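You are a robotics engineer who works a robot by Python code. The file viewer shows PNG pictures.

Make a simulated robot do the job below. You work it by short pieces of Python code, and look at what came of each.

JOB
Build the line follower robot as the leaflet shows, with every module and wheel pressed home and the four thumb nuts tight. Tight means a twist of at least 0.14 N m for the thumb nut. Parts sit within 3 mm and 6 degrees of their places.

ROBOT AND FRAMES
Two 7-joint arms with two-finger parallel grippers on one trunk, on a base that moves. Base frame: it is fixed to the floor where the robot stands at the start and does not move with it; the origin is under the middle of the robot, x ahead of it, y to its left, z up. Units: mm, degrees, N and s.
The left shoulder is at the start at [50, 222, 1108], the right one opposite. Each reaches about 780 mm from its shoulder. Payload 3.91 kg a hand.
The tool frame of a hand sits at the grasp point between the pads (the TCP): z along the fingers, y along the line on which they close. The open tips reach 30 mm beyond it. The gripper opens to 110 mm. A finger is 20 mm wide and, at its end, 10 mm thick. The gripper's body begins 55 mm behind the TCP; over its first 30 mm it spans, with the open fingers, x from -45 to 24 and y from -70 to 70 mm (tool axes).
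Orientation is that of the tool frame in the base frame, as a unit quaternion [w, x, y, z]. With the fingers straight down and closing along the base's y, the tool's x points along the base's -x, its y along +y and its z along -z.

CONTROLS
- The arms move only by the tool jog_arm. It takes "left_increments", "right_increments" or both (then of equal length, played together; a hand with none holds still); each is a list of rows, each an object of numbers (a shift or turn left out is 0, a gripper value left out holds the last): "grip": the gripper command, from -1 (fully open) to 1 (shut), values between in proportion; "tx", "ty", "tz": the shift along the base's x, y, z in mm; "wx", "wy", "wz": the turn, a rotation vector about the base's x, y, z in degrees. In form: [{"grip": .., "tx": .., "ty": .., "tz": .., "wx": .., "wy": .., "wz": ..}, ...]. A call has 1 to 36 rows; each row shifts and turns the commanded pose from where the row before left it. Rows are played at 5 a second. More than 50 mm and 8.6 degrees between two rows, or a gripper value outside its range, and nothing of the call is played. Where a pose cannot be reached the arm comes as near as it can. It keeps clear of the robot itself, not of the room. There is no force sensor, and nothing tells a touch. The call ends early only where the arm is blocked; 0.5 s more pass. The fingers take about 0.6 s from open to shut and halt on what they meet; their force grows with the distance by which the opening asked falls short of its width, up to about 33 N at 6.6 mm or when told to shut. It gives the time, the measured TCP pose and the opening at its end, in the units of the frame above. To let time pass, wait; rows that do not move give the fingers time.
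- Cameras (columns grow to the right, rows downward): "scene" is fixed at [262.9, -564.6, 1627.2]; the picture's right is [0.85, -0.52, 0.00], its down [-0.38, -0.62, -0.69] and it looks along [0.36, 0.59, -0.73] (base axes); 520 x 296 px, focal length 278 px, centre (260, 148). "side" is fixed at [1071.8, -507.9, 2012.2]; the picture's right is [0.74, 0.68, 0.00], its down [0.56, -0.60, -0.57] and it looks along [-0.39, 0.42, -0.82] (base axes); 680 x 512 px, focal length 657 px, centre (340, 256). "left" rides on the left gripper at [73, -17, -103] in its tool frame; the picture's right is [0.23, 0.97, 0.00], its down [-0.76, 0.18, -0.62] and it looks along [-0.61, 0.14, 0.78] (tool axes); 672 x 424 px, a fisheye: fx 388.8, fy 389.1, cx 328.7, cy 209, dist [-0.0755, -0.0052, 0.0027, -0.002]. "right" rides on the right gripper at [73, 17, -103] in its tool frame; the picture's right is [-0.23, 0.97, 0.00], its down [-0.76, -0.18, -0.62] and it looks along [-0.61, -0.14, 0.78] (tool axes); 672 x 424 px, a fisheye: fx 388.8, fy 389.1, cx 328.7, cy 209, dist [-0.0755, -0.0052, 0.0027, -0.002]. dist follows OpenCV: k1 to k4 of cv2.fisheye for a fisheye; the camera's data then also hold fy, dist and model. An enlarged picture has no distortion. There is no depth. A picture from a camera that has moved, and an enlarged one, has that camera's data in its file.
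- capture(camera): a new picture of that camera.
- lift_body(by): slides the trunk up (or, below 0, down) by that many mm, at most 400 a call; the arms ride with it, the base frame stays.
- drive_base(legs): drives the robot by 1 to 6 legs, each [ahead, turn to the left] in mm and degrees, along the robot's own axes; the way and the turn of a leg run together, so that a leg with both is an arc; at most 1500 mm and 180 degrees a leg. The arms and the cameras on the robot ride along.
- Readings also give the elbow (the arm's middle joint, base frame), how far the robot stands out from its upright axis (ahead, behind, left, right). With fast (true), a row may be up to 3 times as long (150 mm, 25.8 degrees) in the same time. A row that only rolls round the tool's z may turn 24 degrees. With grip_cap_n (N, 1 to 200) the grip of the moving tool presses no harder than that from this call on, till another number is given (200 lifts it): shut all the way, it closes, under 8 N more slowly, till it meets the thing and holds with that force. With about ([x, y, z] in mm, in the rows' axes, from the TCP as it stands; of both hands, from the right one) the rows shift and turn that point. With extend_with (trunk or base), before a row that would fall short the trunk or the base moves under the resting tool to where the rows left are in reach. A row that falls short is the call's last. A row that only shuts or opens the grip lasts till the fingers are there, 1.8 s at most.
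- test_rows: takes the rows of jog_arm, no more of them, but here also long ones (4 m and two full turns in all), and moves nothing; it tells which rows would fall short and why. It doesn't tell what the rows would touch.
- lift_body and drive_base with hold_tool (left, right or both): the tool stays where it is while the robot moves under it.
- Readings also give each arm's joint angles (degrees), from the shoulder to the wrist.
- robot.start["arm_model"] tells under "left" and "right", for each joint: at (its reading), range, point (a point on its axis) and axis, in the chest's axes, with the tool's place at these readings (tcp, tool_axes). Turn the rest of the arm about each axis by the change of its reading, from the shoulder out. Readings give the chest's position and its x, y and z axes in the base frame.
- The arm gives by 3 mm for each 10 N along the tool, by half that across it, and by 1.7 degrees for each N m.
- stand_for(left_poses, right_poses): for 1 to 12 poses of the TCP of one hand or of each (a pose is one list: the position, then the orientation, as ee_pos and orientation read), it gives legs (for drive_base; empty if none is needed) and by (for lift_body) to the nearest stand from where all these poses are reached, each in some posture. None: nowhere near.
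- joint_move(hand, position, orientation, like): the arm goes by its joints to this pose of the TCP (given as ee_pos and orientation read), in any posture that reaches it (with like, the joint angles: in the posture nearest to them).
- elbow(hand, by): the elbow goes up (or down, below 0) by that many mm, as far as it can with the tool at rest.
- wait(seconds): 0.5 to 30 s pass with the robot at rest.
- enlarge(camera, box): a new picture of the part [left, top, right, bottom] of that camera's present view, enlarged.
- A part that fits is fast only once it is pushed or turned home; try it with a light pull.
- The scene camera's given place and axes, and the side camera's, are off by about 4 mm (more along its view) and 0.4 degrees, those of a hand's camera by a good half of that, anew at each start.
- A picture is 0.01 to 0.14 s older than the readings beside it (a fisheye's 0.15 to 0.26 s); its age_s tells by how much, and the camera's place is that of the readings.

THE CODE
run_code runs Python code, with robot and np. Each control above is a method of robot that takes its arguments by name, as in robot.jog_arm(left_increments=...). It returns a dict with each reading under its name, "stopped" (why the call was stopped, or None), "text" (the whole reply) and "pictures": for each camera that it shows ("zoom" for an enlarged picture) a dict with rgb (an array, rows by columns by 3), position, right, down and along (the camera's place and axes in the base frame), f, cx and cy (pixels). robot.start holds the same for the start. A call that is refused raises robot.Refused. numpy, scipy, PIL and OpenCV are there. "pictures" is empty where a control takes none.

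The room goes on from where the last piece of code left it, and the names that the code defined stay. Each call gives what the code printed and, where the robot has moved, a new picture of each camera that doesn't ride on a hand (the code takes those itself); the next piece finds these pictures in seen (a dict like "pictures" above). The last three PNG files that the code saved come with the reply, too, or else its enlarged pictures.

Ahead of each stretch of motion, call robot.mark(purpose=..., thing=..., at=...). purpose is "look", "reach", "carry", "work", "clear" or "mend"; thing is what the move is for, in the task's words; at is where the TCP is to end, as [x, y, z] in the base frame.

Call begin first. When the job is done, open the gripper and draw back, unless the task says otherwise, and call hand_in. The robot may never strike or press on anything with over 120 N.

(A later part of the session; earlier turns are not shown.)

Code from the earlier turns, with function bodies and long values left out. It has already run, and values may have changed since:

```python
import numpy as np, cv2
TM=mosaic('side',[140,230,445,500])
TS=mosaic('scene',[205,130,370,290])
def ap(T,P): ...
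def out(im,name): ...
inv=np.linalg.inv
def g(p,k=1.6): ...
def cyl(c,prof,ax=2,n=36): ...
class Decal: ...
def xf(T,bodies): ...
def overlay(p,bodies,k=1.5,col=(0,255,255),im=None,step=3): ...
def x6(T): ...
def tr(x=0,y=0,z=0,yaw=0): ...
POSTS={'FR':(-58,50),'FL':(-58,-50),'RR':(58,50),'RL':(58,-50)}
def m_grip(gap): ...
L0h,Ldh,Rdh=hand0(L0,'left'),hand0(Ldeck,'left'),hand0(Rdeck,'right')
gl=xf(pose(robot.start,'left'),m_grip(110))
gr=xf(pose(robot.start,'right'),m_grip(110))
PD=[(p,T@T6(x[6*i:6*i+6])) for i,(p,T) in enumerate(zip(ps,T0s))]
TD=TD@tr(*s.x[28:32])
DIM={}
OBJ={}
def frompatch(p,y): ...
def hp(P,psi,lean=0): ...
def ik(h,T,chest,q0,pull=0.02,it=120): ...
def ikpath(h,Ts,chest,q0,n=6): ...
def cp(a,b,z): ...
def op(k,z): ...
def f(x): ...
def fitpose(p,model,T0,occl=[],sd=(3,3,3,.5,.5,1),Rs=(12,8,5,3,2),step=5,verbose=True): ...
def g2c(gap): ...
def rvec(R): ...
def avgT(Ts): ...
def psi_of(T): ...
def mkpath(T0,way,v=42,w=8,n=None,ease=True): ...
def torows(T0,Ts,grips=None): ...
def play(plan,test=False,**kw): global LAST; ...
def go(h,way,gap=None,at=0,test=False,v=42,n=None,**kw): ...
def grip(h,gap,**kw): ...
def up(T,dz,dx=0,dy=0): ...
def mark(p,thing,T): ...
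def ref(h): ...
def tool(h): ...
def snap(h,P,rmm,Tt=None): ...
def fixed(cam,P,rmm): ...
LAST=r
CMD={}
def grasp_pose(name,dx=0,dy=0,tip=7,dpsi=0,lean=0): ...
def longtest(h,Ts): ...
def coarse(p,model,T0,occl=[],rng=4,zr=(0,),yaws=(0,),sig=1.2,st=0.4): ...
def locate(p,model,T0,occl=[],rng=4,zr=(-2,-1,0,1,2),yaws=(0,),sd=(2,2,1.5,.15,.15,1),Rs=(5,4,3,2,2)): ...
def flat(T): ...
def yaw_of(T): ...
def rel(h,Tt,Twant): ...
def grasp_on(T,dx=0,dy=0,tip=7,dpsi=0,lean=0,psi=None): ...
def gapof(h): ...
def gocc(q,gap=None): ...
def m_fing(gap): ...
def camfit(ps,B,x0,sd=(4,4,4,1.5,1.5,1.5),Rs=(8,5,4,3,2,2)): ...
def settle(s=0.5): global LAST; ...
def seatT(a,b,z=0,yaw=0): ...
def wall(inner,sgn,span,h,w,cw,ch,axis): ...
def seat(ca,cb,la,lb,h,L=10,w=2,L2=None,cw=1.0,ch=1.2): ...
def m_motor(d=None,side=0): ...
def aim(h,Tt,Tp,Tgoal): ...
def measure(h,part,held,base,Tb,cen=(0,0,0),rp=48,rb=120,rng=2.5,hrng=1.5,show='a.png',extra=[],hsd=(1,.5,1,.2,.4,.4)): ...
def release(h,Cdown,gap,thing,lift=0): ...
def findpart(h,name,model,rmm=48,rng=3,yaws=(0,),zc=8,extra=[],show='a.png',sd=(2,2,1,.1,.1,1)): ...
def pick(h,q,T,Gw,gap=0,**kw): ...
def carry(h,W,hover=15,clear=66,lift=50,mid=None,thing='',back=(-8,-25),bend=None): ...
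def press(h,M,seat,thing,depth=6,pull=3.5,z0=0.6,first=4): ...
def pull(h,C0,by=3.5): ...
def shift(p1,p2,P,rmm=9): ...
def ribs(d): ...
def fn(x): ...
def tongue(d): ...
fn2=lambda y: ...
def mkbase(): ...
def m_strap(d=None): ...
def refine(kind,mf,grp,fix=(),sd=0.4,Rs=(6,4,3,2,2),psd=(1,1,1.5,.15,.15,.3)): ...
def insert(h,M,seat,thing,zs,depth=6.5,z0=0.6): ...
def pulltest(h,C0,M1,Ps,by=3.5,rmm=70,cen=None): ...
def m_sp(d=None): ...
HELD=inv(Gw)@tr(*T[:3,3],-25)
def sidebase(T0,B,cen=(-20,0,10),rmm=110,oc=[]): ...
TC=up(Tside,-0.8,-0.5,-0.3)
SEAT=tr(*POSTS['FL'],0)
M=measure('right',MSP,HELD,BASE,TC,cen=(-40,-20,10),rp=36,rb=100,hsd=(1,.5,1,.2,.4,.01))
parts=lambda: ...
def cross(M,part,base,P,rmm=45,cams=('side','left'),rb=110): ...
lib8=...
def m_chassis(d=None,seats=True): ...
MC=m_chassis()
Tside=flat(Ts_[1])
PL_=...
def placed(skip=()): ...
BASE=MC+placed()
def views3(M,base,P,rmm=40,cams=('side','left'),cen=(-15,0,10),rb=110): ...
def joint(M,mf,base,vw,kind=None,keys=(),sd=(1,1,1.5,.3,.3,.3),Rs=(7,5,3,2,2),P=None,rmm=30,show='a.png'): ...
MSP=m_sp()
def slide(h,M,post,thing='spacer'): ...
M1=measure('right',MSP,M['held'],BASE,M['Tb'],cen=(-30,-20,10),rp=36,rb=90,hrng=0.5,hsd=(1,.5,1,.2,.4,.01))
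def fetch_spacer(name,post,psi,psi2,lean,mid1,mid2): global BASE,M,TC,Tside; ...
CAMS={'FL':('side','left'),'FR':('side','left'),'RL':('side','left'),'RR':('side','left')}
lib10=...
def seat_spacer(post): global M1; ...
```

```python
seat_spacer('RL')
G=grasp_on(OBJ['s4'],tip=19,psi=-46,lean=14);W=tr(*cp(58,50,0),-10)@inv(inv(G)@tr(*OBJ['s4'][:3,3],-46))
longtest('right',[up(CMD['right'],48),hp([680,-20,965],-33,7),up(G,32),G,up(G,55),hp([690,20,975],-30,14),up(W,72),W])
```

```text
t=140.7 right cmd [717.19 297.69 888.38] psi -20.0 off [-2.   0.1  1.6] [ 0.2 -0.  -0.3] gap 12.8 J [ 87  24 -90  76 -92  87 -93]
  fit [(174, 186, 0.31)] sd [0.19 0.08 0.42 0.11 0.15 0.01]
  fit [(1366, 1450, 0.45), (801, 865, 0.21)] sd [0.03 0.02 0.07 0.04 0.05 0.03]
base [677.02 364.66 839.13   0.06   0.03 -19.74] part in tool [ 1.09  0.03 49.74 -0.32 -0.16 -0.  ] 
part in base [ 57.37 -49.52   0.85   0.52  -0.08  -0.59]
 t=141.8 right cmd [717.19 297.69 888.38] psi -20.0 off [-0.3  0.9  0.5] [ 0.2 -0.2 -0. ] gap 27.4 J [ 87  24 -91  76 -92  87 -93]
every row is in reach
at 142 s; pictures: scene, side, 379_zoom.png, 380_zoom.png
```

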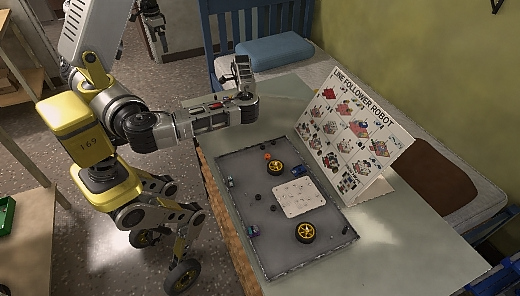

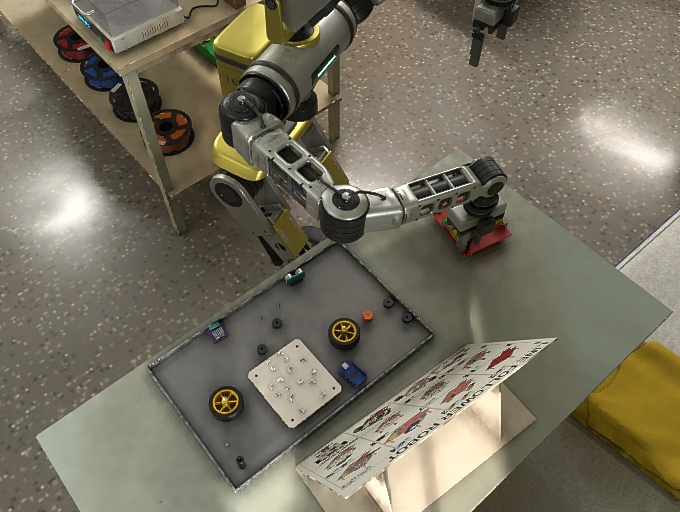

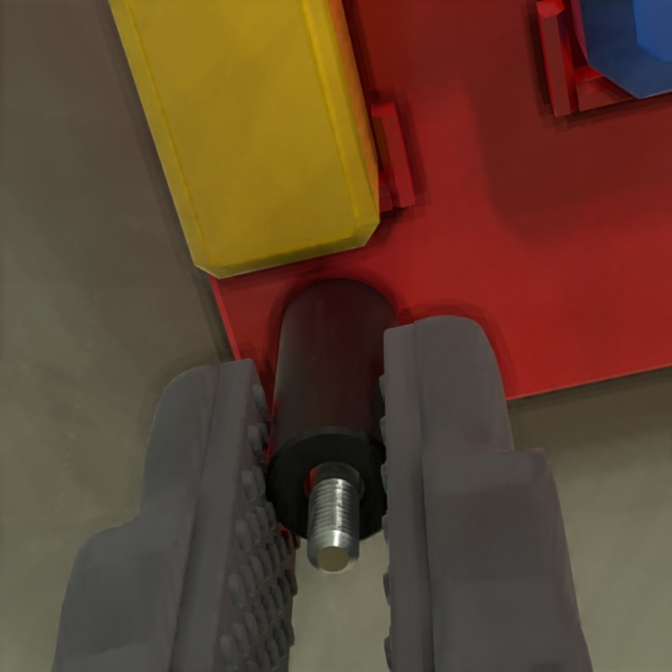

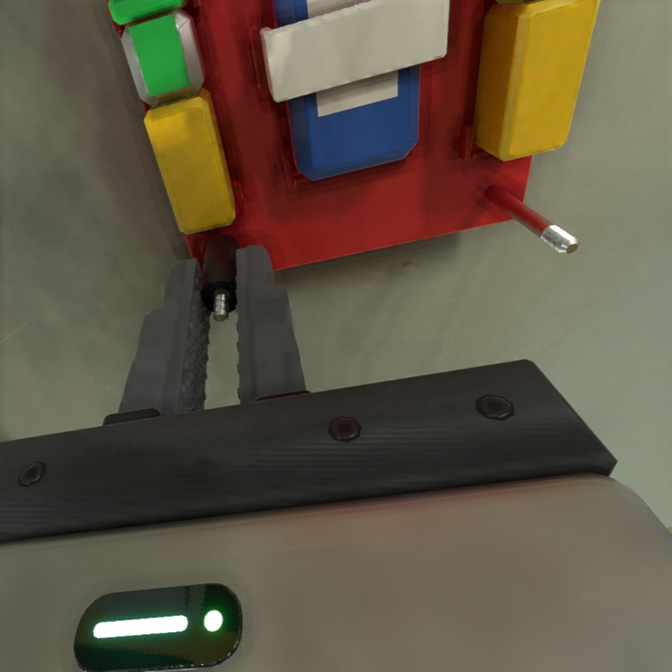

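```python
fetch_spacer('s4','RR',-46,-15,14,(680,-20),(690,20))
```

```text
t=146.8 right cmd [ 692.31 -350.29  904.05] psi -46.0 off [-2.   0.8  0.8] [0.3 0.2 0.1] gap 27.4 J [  82   87  -86   55  -95   74 -151]
  fit [(308, 328, 0.32)] sd [0.1  0.15 0.25 0.08 0.07 0.01]
s4 [ 696.52 -357.15  822.8     0.03   -0.01    0.23] was [ 697.35 -355.51  823.94    0.      0.      0.23]
  fit [(2407, 2490, 0.43)] sd [0.04 0.04 0.01 0.02 0.02 0.04]
side [678.73 365.2  840.55   0.    -0.06 -19.76]
 t=148.9 right cmd [ 693.45 -352.43  870.23] psi -46.1 off [-0.9  0.8  2.4] [0.1 0.1 0.2] gap 12.6 J [  77   86  -88   53  -91   68 -152]
 t=154.5 right cmd [742.91 393.92 942.92] psi -15.0 off [-1.4  0.8  0.3] [ 0.1  0.3 -0.3] gap 12.6 J [  90    3  -86   58 -106   92  -96]
  fit [(152, 157, 0.14)] sd [0.22 0.07 0.28 0.12 0.18 0.01]
  fit [(1635, 1716, 0.45), (442, 461, 0.26)] sd [0.04 0.03 0.08 0.06 0.05 0.03]
base [677.52 363.42 839.79  -0.02   0.09 -19.88] part in tool [ 4.76 -0.35 48.74 -0.02 13.91  0.  ] 
part in base [55.69 51.21 54.89  0.    0.06  4.98]
  fit [(252, 260, 0.22), (119, 124, 0.58)] sd [0.07 0.04 0.06 0.1  0.11 0.01]
change [-0.34  0.07  0.41 -0.03 -0.14  0.  ] part in base [55.35 51.25 55.31 -0.02 -0.08  4.98] in tool [ 4.99 -0.27 48.25]
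at 155 s; pictures: scene, side, b.png, a.png
```

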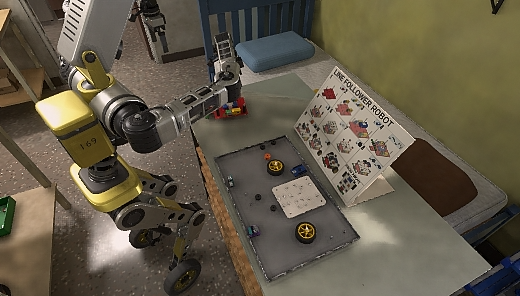

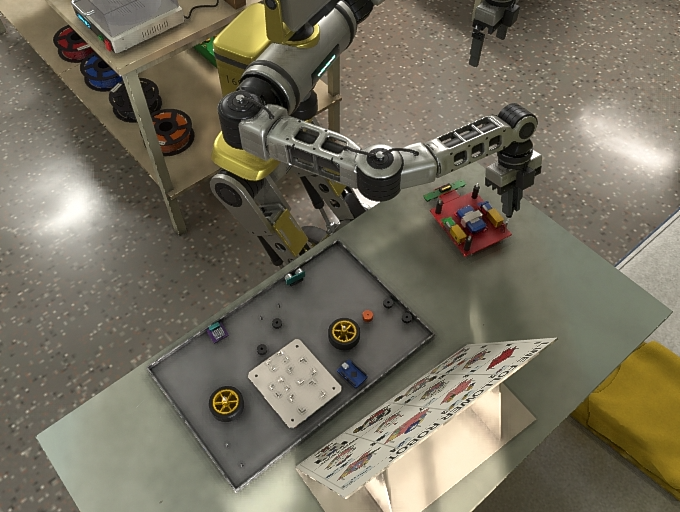

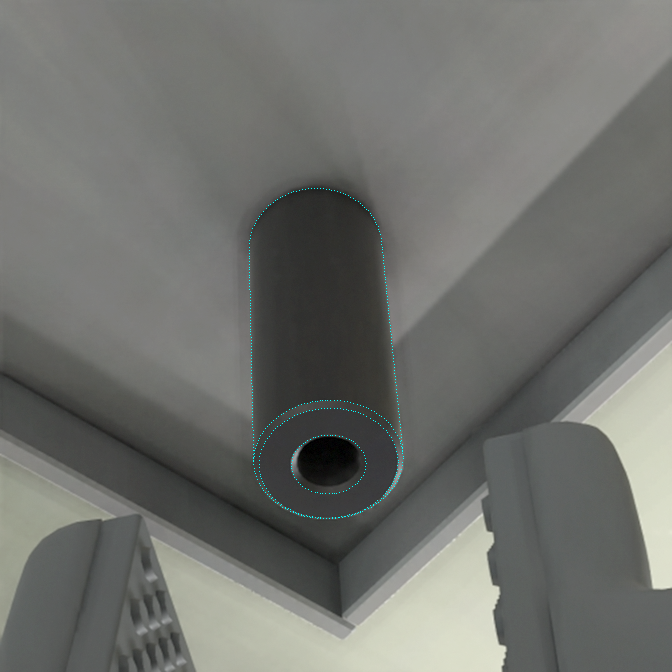

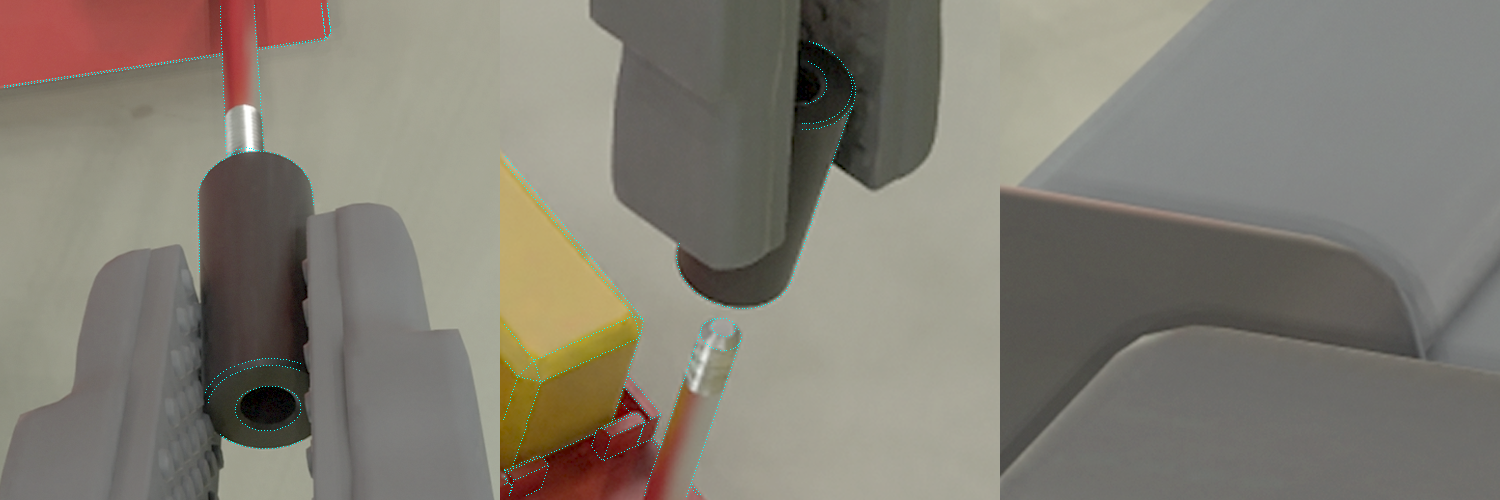

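```python
seat_spacer('RR')
lib8+=r'''
def m_deck(d=None,seats=True):
    d={**DIM['deck'],**(d or {})};a,b,c,o=d['pa'],d['pb'],d['ch'],d['o']
    V=np.array([[o+sa*x,sb*y,z] for sa in(1,-1) for sb in (1,-1) for x,y in((a,b-c),(a-c,b)) for z in (0,-d['th'])])
    B=[V]+[Decal(cyl([x,y,0],[(d['hr'],0.02)],n=24),[0,0,1]) for x,y in POSTS.values()];k=dict(w=2.5,cw=1,ch=d['bc'])
    if seats: B+=seat(d['ua'],0,d['ula'],d['ulb'],d['h'],d['uL'],L2=d['uL2'],**k)+seat(d['da'],d['db'],d['dla'],d['dlb'],d['h'],d['L'],**k)+seat(d['ca'],0,d['cla'],d['clb'],d['h'],d['L'],**k)+seat(d['za'],d['zb'],d['zl'],d['zl'],d['h'],d['zL'],**k)
    return B
'''
open('lib8.py','w').write(lib8); exec(lib8)
DIM['deck']=dict(pa=72.3,pb=63,o=-0.7,th=3.5,ch=6,hr=3,h=3,bc=1.25,ua=-57,ula=9.4,ulb=16.4,da=-9,db=24,dla=18,dlb=17.4,ca=39.5,cla=17.4,clb=26.4,za=-9,zb=-30,zl=11.4,L=10,uL=8.5,uL2=10,zL=8.7)
MD=m_deck()
G=grasp_on(TD,dx=3,tip=0)
Gh=up(G,42)
mark('reach','top deck',G)
go('right',[up(CMD['right'],48,-11,3),hp([690,110,960],-11,7),Gh],v=[35,48,42],gap=98,at=4);settle()
Tt=tool('right');qd=snap('right',ap(TD,[0,0,0]),95,Tt);qa=snap('right',ap(TD,[0,40,0]),35,Tt);qb=snap('right',ap(TD,[-5,-35,0]),35,Tt)
T=locate(qd,MD,TD,gocc(qd),rng=3);print(x6(T))
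Ts_,V=refine('deck',m_deck,[([qd,qa,qb],T,gocc(qd)),([TM],PD[0][1],[]),([TS],PD[1][1],[]),([Ldh],PD[2][1],gl),([Rdh],PD[3][1],gr)],Rs=(6,4,3,2,2,2),psd=(1,1,1.5,.3,.3,.3))
MD=m_deck();T=Ts_[0];print(x6(T))
out(np.hstack([overlay(*V[i],k=0.9,col=(255,0,0)) for i in (0,1)]),'a.png');out(overlay(*V[2],k=0.9,col=(255,0,0)),'b.png')
```

```text
t=157.2 right cmd [744.89 391.84 886.62] psi -15.0 off [-1.8  1.6  1. ] [-0.   0.2  0.2] gap 12.6 J [  85    4  -88   58 -109   87  -96]
  fit [(133, 160, 0.28)] sd [0.4  0.1  0.38 0.12 0.25 0.01]
  fit [(2136, 2251, 0.42), (921, 956, 0.24)] sd [0.02 0.01 0.04 0.03 0.04 0.02]
base [677.69 365.01 839.59   0.06   0.2  -20.08] part in tool [ 5.06 -0.26 48.11  0.05 13.86 -0.01] 
part in base [58.32 50.24 -0.03 -0.07 -0.1   5.24]
 t=158.2 right cmd [744.89 391.84 886.62] psi -15.0 off [-1.6  1.8 -0.6] [-0.   0.2  0.2] gap 27.8 J [  85    4  -88   58 -109   87  -96]
 t=162.9 right cmd [ 659.47 -178.8   907.37] psi -7.9 off [-0.9 -0.6  1.3] [ 0.1  0.3 -0. ] gap 98.0 J [  77   91  -79   88  -89   88 -161]
  fit [(980, 1045, 0.43)] sd [0.05 0.04 0.12 0.11 0.1  0.05]
[ 656.01 -179.32  835.69    0.09    0.15   -8.  ]
{'pa': 72.11, 'pb': 63.05, 'o': -0.9, 'th': 4.05, 'ch': 6.05, 'hr': 2.93, 'h': 3.93, 'bc': 1.27, 'ua': -56.95, 'ula': 9.44, 'ulb': 16.39, 'da': -9.22, 'db': 24.02, 'dla': 17.75, 'dlb': 17.4, 'ca': 39.15, 'cla': 17.37, 'clb': 26.4, 'za': -8.85, 'zb': -30.01, 'zl': 11.4, 'L': 9.91, 'uL': 7.6, 'uL2': 9.94, 'zL': 8.4}
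[ 655.98 -179.22  835.43    0.06    0.1    -7.96]
at 163 s; pictures: scene, side, a.png, b.png
```

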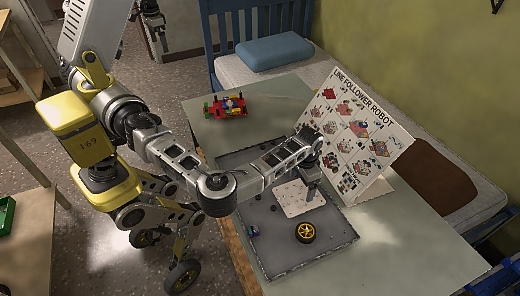

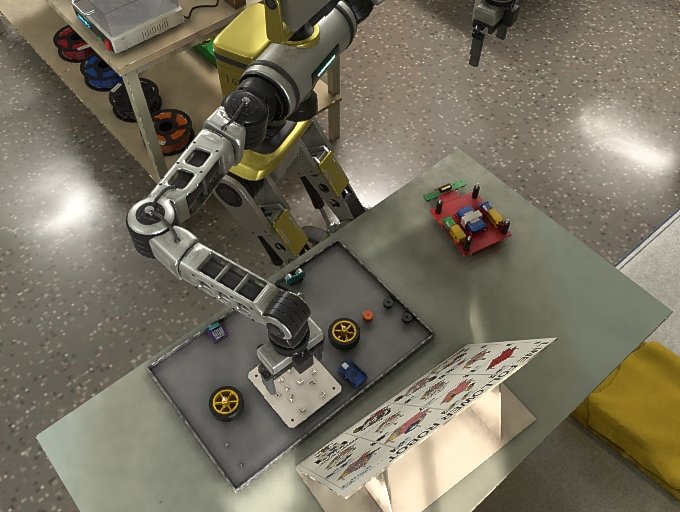

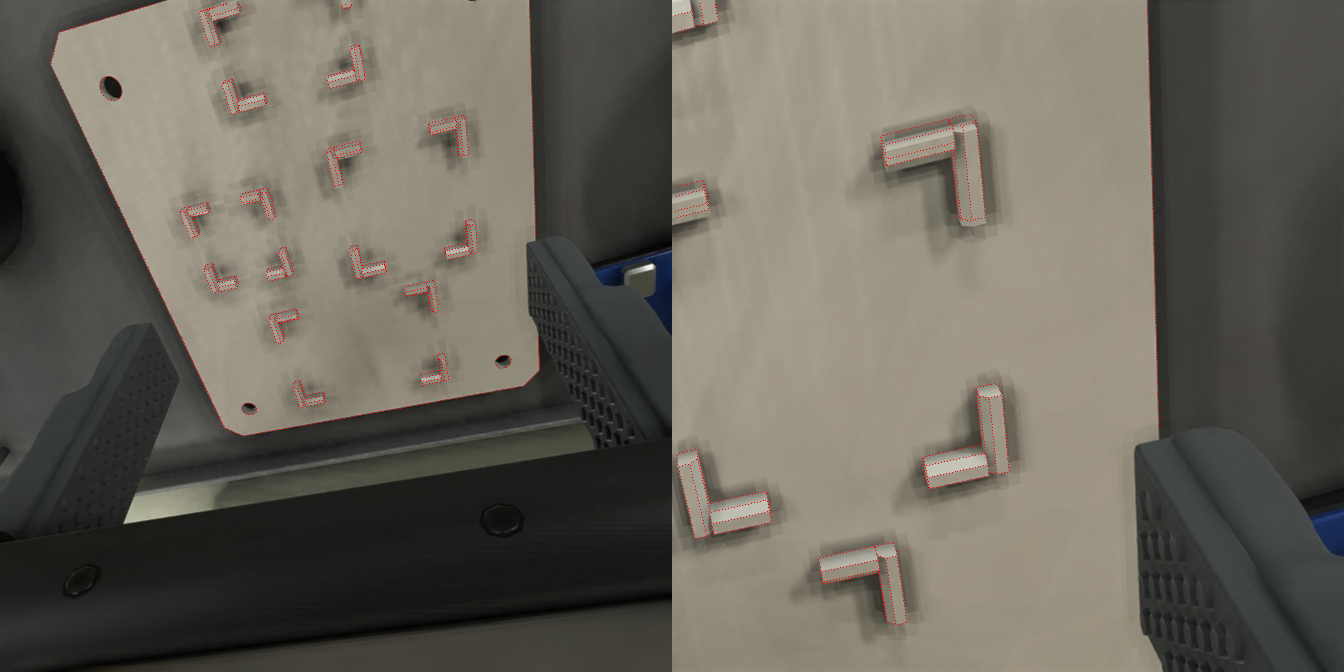

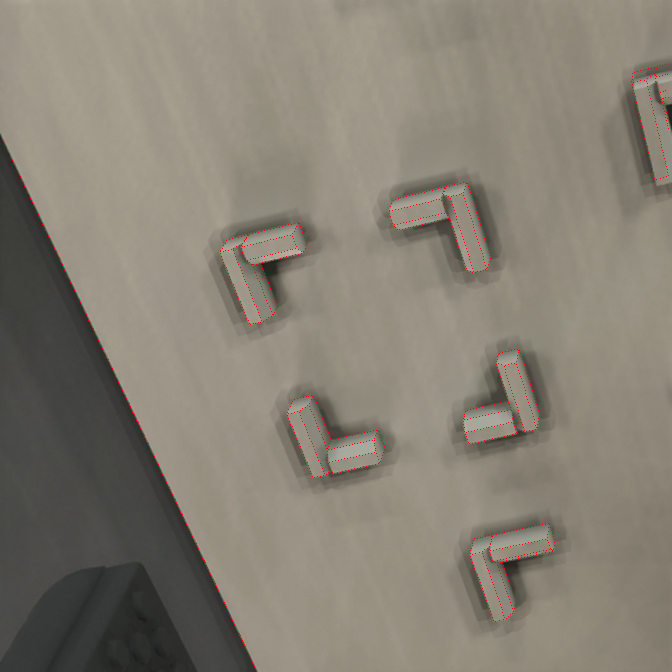

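```python
DIM['deck'].update(dla=17.4,da=-8.9,h=4);MD=m_deck()
TD=T;Gw=grasp_on(T,dx=3,tip=0.3)
BASE=MC+placed();Tside,z2=sidebase(Tside,BASE);out(overlay(z2,xf(Tside,BASE)),'b.png')
Gc=rel('right',Tt,Gw)
play({'right':([up(Gc,z) for z in (33,20,9,3,0.8,0)],None)});settle()
q=snap('right',ap(TD,[0,0,0]),75);T=locate(q,MD,TD,gocc(q),rng=2);print('deck in tool',x6(inv(q['Tt'])@T@np.diag([-1,1,-1,1.])))
out(overlay(q,xf(T,MD)+gocc(q),k=0.9,col=(255,0,0)),'a.png')
```

```text
fit [(2457, 2527, 0.45)] sd [0.04 0.04 0.01 0.02 0.02 0.04]
side [678.76 364.84 840.55   0.    -0.07 -20.06]
 t=164.6 right cmd [ 660.71 -179.73  863.88] psi -7.8 off [-1.9  1.9  2.4] [ 0.2 -0.1 -0.3] gap 98.0 J [  72   90  -82   87  -89   80 -161]
  fit [(1083, 1162, 0.22)] sd [0.03 0.03 0.07 0.08 0.08 0.04]
deck in tool [ 2.94 -1.47 31.38 -0.02  0.07 -0.14]
at 165 s; pictures: scene, side, b.png, a.png
```

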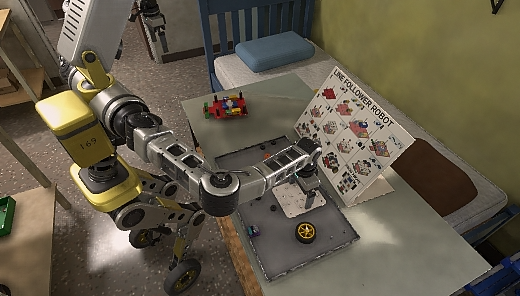

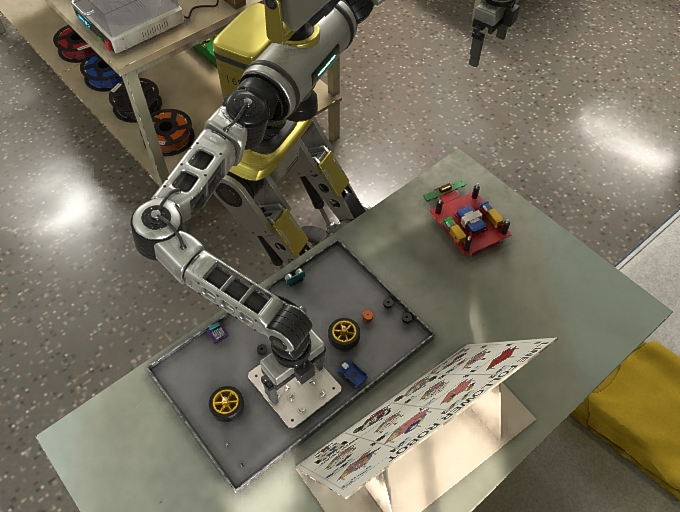

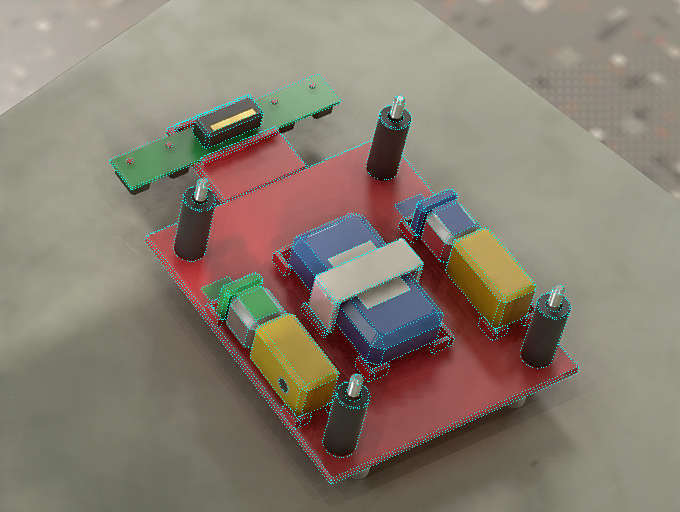

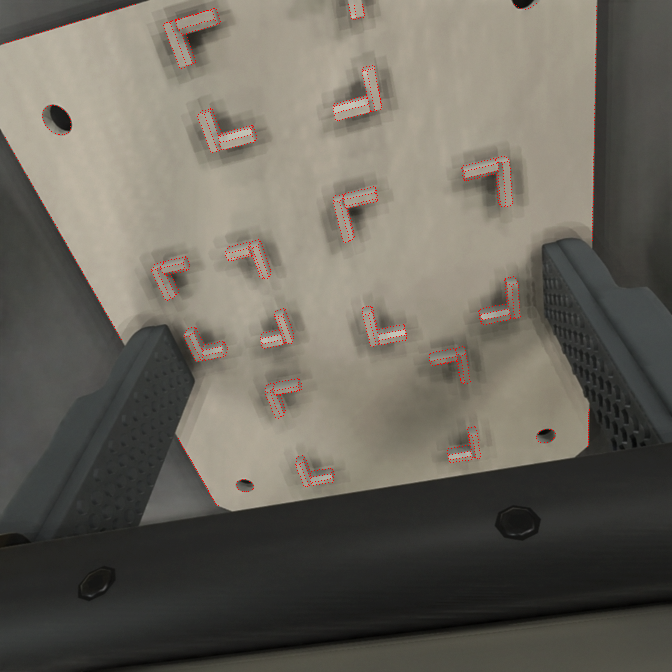

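```python
Gw=grasp_on(T,dx=3,tip=0.2);Gc=rel('right',q['Tt'],Gw)
play({'right':([Gc,Gc,Gc],{2:0})})
HELD=inv(Gw)@flat(T)
TC=up(Tside,-0.8,-0.6,-0.5);SEAT=tr(0,0,39)
W=TC@SEAT@inv(HELD);mark('carry','top deck',W)
play({'right':([up(Gc,z) for z in (2,7,15,22,25)],None)});settle()
q=snap('right',ap(tool('right')@HELD,[0,0,0]),75);T=locate(q,MD,q['Tt']@HELD,gocc(q),rng=2,sd=(2,2,2,.5,1,1));print('deck in tool',x6(inv(q['Tt'])@T@np.diag([-1,1,-1,1.])))
zs_=fixed('scene',ap(T,[0,0,-10]),110)
out(np.hstack([overlay(q,xf(T,MD)+gocc(q),k=0.9,col=(255,0,0)),cv2.resize(g(zs_),(1180,672))]),'a.png')
```

```text
t=166.3 right cmd [ 660.56 -181.16  862.69] psi -7.6 off [-0.8  1.1  3.3] [ 0.1 -0.  -0.1] gap 86.9 J [  72   90  -82   87  -89   80 -162]
STOPPED stopped in row 3 (right hand): the arm was blocked; the commanded pose is now the measured one time_s: 166.3
left_ee_pos: [496.6, 616.2, 1100.1]
left_orientation: [0.0, -0.046, 0.999, -0.001]
left_finger_gap: 110.0
left_joint angles: [128.3, 56.8, -102.2, 106.9, -64.1, 103.1, -137.8]
left_elbow: [262.1, 765.9, 1215.7]
right_ee_pos: [659.8, -180.1, 866.0]
right_orientation: [0.0, 0.067, 0.998, 0.001]
right_finger_gap: 86.9
right_joint angles: [72.3, 90.2, -82.2, 86.9, -89.3, 80.1, -161.7]
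right_elbow: [375.8, -214.5, 1105.4]
right joints allow a turn about the tool's z of: [330.0, -10.0]
trunk travel left (down, up): [-351.0, 132.0]
robot x, y, heading: [187.1, 276.4, 14.2]
stands out: [431.0, 293.0, 527.0, 617.0]
chest position: [186.3, 276.1, 1109.0]
chest axes: [[0.9705, 0.2413, 0.0001], [-0.2413, 0.9705, -0.0001], [-0.0001, 0.0, 1.0]]
stopped in row 3 (right hand): the arm was blocked; the commanded pose is now the measured one
Traceback (most recent call last):
  File "code86", line 2, in <module>
    play({'right':([Gc,Gc,Gc],{2:0})})
    ~~~~^^^^^^^^^^^^^^^^^^^^^^^^^^^^^^
RuntimeError: stopped
at 166 s; pictures: scene, side
```

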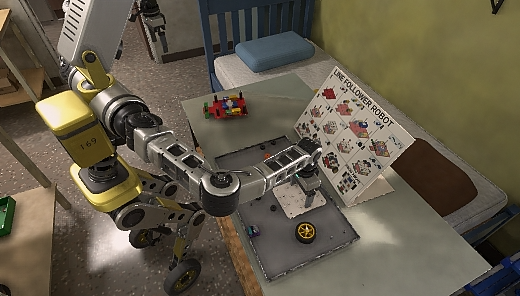

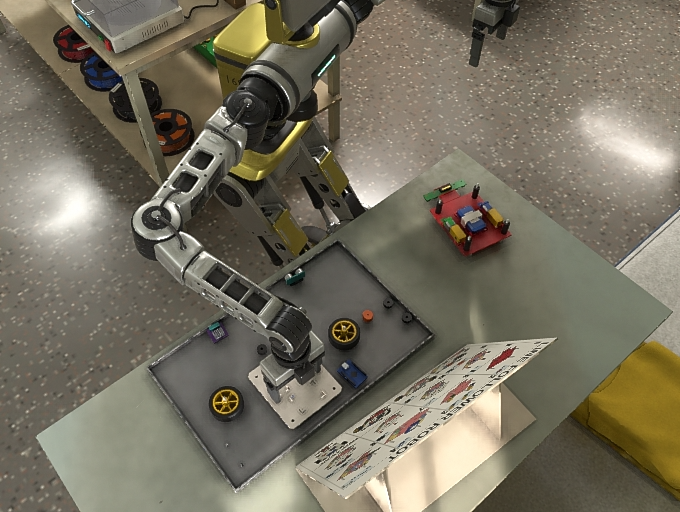

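```python
settle();print(LAST['right_ee_pos'],LAST['right_orientation'],gapof('right'))
Tt=tool('right');q=snap('right',ap(TD,[0,0,0]),75,Tt);T=locate(q,MD,T,gocc(q),rng=2,sd=(2,2,2,.5,1,1));print('deck in tool',x6(inv(Tt)@T@np.diag([-1,1,-1,1.])),x6(T),Tt[:3,3])
za=snap('right',ap(T,[0,44,3]),20,Tt);zb=snap('right',ap(T,[-3,-44,3]),20,Tt);zc=fixed('side',ap(T,[3,-44,5]),58)
out(np.hstack([g(zb,1.2),g(za,1.2)]),'a.png');out(g(zc,1.2),'b.png')
```

```text
[659.7, -180.1, 865.9] [0.0, 0.067, 0.998, 0.002] 87.7
  fit [(1051, 1133, 0.22)] sd [0.03 0.03 0.07 0.09 0.09 0.04]
deck in tool [ 3.05 -0.85 31.54  0.09  0.05 -0.06] [ 656.67 -180.63  834.58    0.08    0.1    -7.7 ] [ 659.82 -180.3   866.12]
at 167 s; pictures: scene, side, a.png, b.png
```

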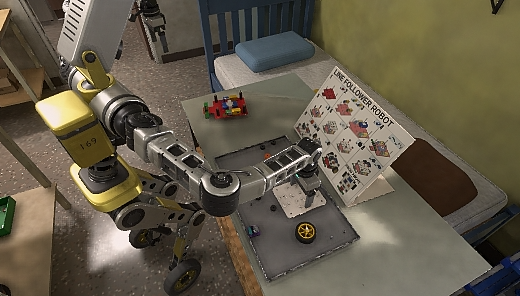

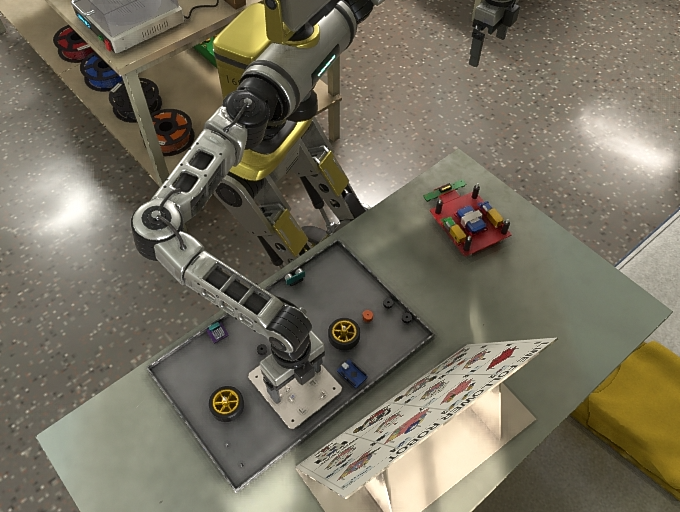

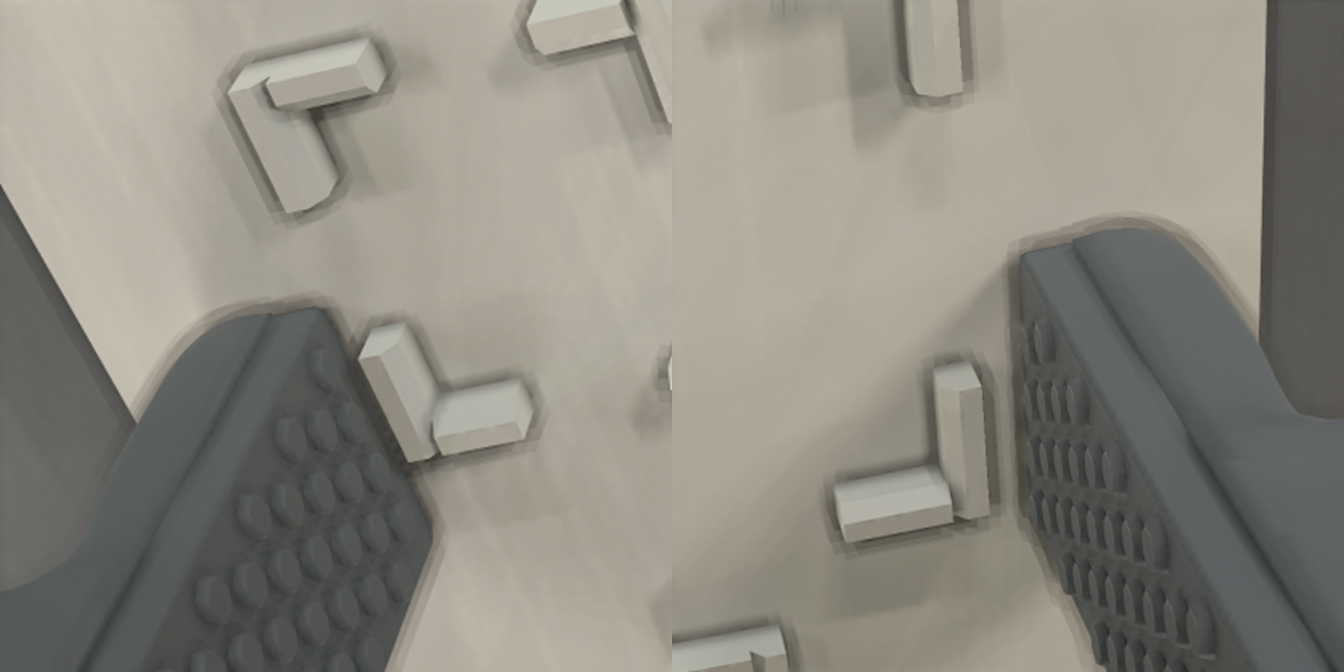

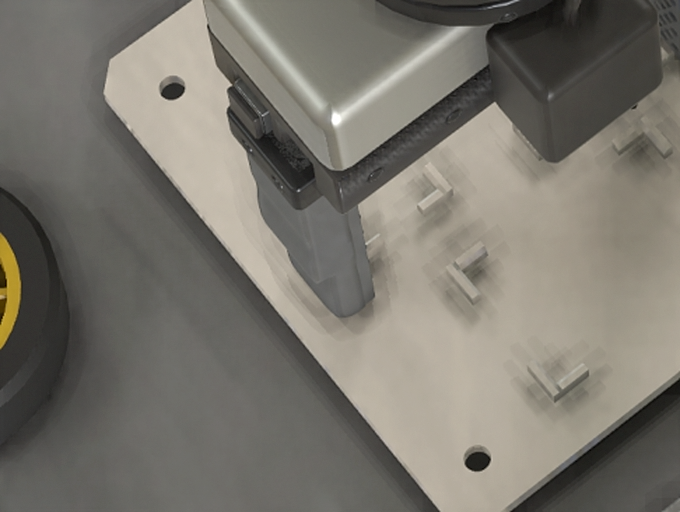

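```python
def resync(h):
    T=tool(h);CMD[h]=T.copy();return T
Gc=CMD['right'].copy();Gc[:3,3]=Tt[:3,3];CMD['right']=Gc.copy()
grip('right',0)
HELD=inv(Tt)@T
W=TC@SEAT@inv(HELD);mark('carry','top deck',W)
play({'right':([up(Gc,z) for z in (2,7,15,22,25)],None)});settle()
q=snap('right',ap(tool('right')@HELD,[0,0,0]),75);T=locate(q,MD,q['Tt']@HELD,gocc(q),rng=2,sd=(2,2,2,.5,1,1));print('deck in tool',x6(inv(q['Tt'])@T@np.diag([-1,1,-1,1.])))
zs_=fixed('scene',ap(T,[0,0,-10]),110)
out(np.hstack([overlay(q,xf(T,MD)+gocc(q),k=0.9,col=(255,0,0)),cv2.resize(g(zs_),(1180,672))]),'a.png')
```

```text
t=167.4 right cmd [ 659.82 -180.3   866.12] psi -7.6 off [-0.1  0.2 -0.1] [ 0.1 -0.  -0.1] gap 86.9 J [  72   90  -82   87  -89   80 -162]
 t=168.9 right cmd [ 659.82 -180.3   891.12] psi -7.6 off [-0.  -0.2  0.7] [ 0.1 -0.  -0.1] gap 86.9 J [  74   91  -80   88  -89   85 -162]
  fit [(1057, 1139, 0.21)] sd [0.03 0.03 0.07 0.09 0.09 0.04]
deck in tool [ 3.04 -0.3  31.51  0.08  0.04 -0.07]
at 169 s; pictures: scene, side, a.png
```

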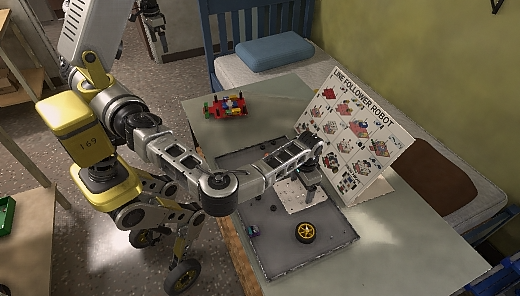

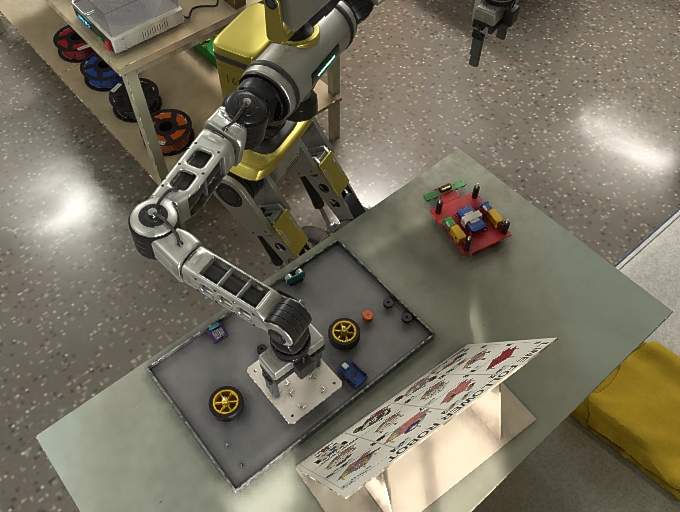

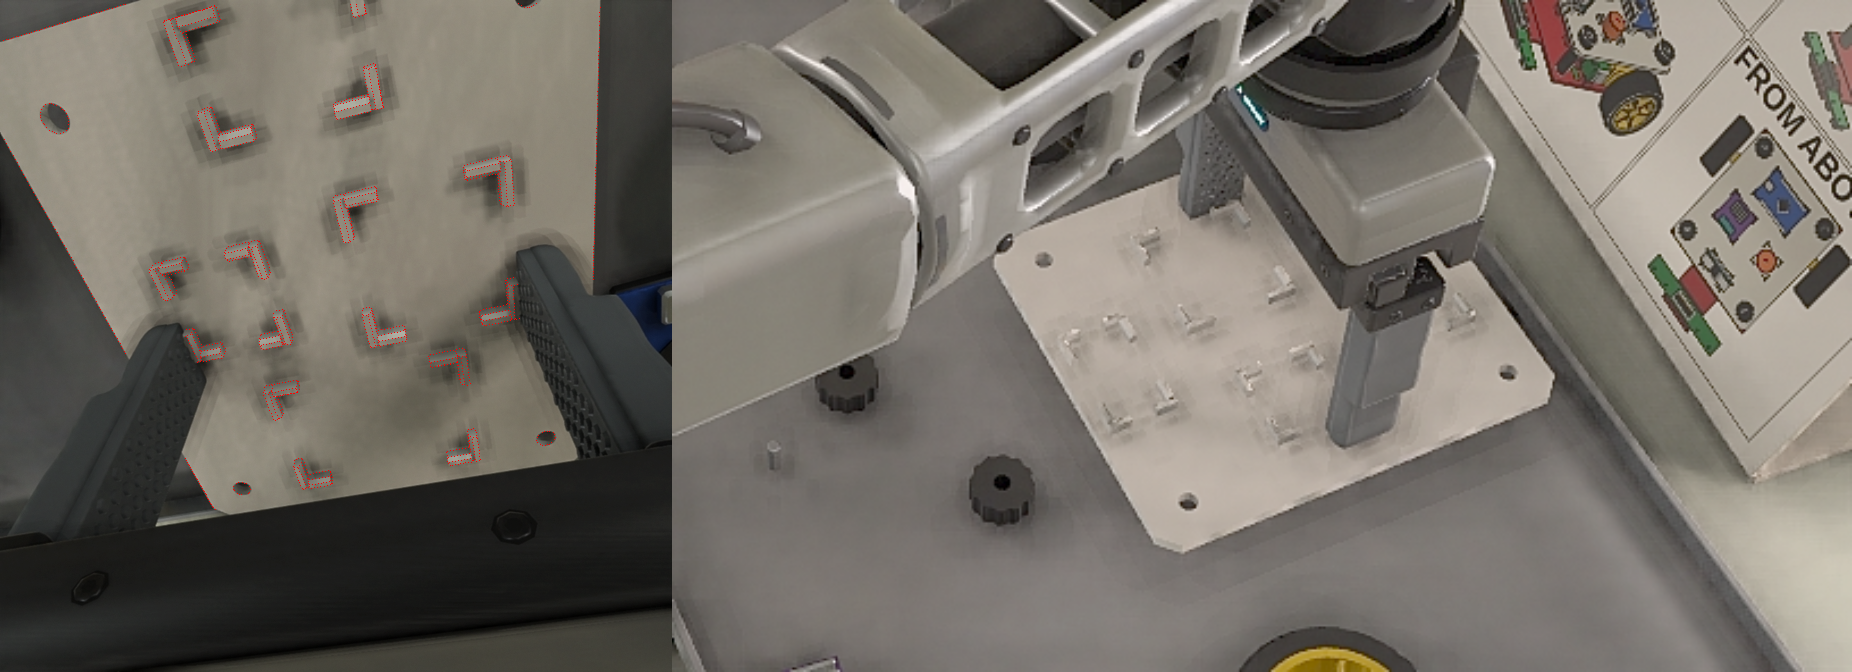

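```python
HELD=inv(q['Tt'])@T
W=TC@SEAT@inv(HELD);W=hp(W[:3,3],psi_of(W))
go('right',[up(CMD['right'],42,-3,15),hp([655,90,950],-14),up(W,36,-3,-20),up(W,18)],v=[25,40,40,15]);settle()
Tt=tool('right');q=snap('right',ap(Tt@HELD,[0,0,0]),75,Tt);T=locate(q,MD,Tt@HELD,gocc(q),rng=1,sd=(2,2,2,.5,1,1));HELD=inv(Tt)@T;print('deck in tool',x6(HELD@np.diag([-1,1,-1,1.])))
zS=fixed('side',cp(-10,0,30),115);zL=snap('left',cp(-15,0,25),115);zC=fixed('scene',cp(-15,0,25),110);qw=snap('right',ap(Tt,[50,0,40]),400,Tt)
B=xf(T,MD)+xf(TC,BASE)+xf(Tt,m_grip(87))
out(np.hstack([cv2.resize(overlay(zS,B),(892,672)),overlay(zL,B+gocc(zL))]),'a.png');out(np.hstack([cv2.resize(g(zC),(1180,672)),overlay(qw,B)]),'b.png')
```

```text
t=173.2 right cmd [609.84 336.37 889.2 ] psi -19.8 off [-0.6 -1.  18.4] [ 0.2 -0.6  0. ] gap 86.9 J [ 81  22 -81  97 -98  96 -72]
  fit [(1064, 1138, 0.24)] sd [0.03 0.03 0.07 0.1  0.09 0.04]
deck in tool [ 3.02 -0.35 31.37 -0.07  0.12 -0.03]
at 174 s; pictures: scene, side, a.png, b.png
```

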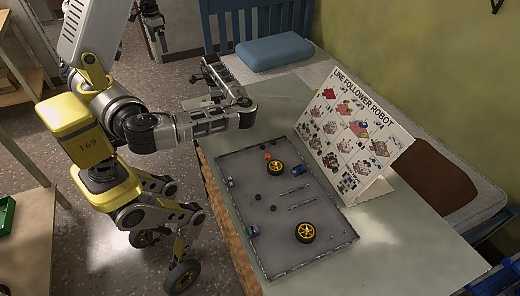

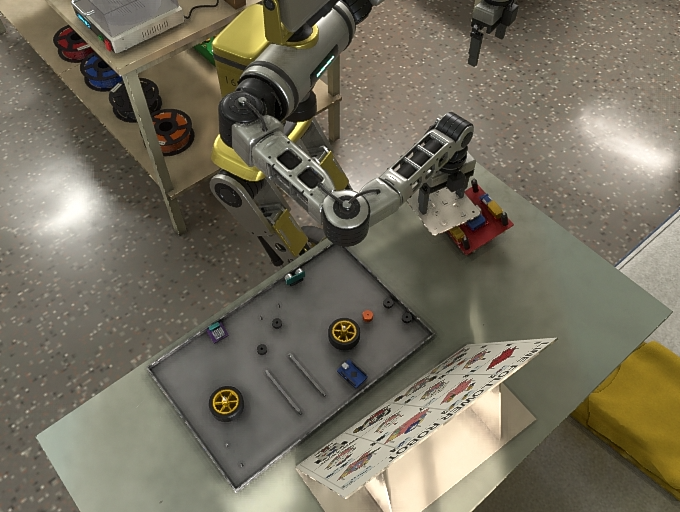

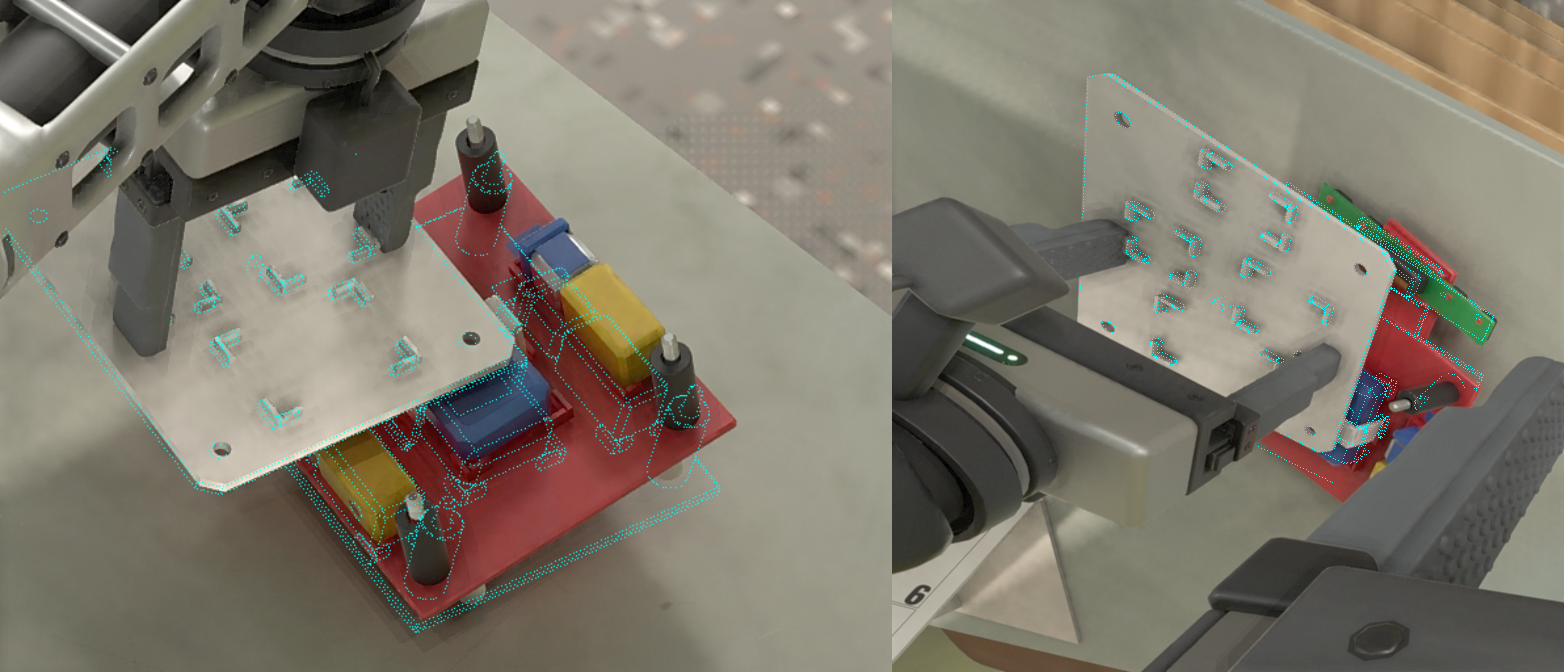

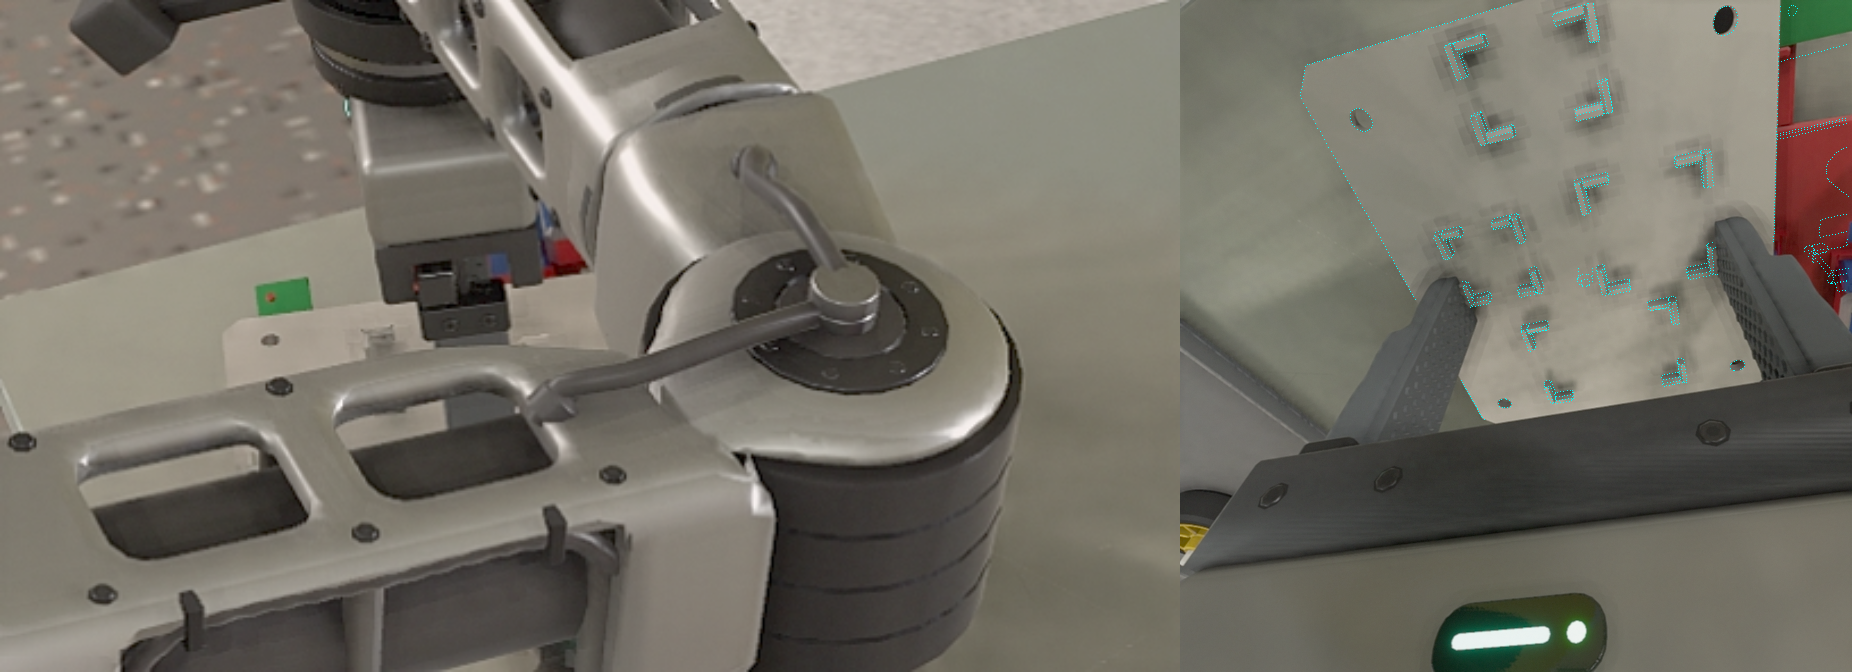

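```python
C_=CMD['right'].copy();mark('mend','top deck',up(C_,52))
play({'right':([up(C_,z) for z in (6,12,17,20,22,24,26,28,30,32,35,39,45,50,52)],None)});settle()
Tt=tool('right');q=snap('right',ap(Tt@HELD,[0,0,0]),75,Tt);T=locate(q,MD,Tt@HELD,gocc(q),rng=1,sd=(2,2,2,.5,1,1));HELD=inv(Tt)@T;print('deck in tool',x6(HELD@np.diag([-1,1,-1,1.])))
zS=fixed('side',ap(Tside,[-10,0,25]),115);zL=snap('left',ap(Tside,[-15,0,25]),115)
B=xf(T,MD)+xf(Tside,BASE)+xf(Tt,m_grip(87))
out(np.hstack([cv2.resize(overlay(zS,B),(892,672)),overlay(zL,B+gocc(zL))]),'a.png')
```

```text
t=177.0 right cmd [609.84 336.37 941.2 ] psi -19.8 off [-1.8  0.8  1.1] [ 0.1 -0.2  0.1] gap 86.9 J [ 85  21 -79  97 -94 100 -71]
  fit [(1058, 1131, 0.24)] sd [0.03 0.03 0.07 0.09 0.09 0.04]
deck in tool [ 2.97 -0.29 31.41 -0.07  0.06 -0.04]
at 178 s; pictures: scene, side, a.png
```

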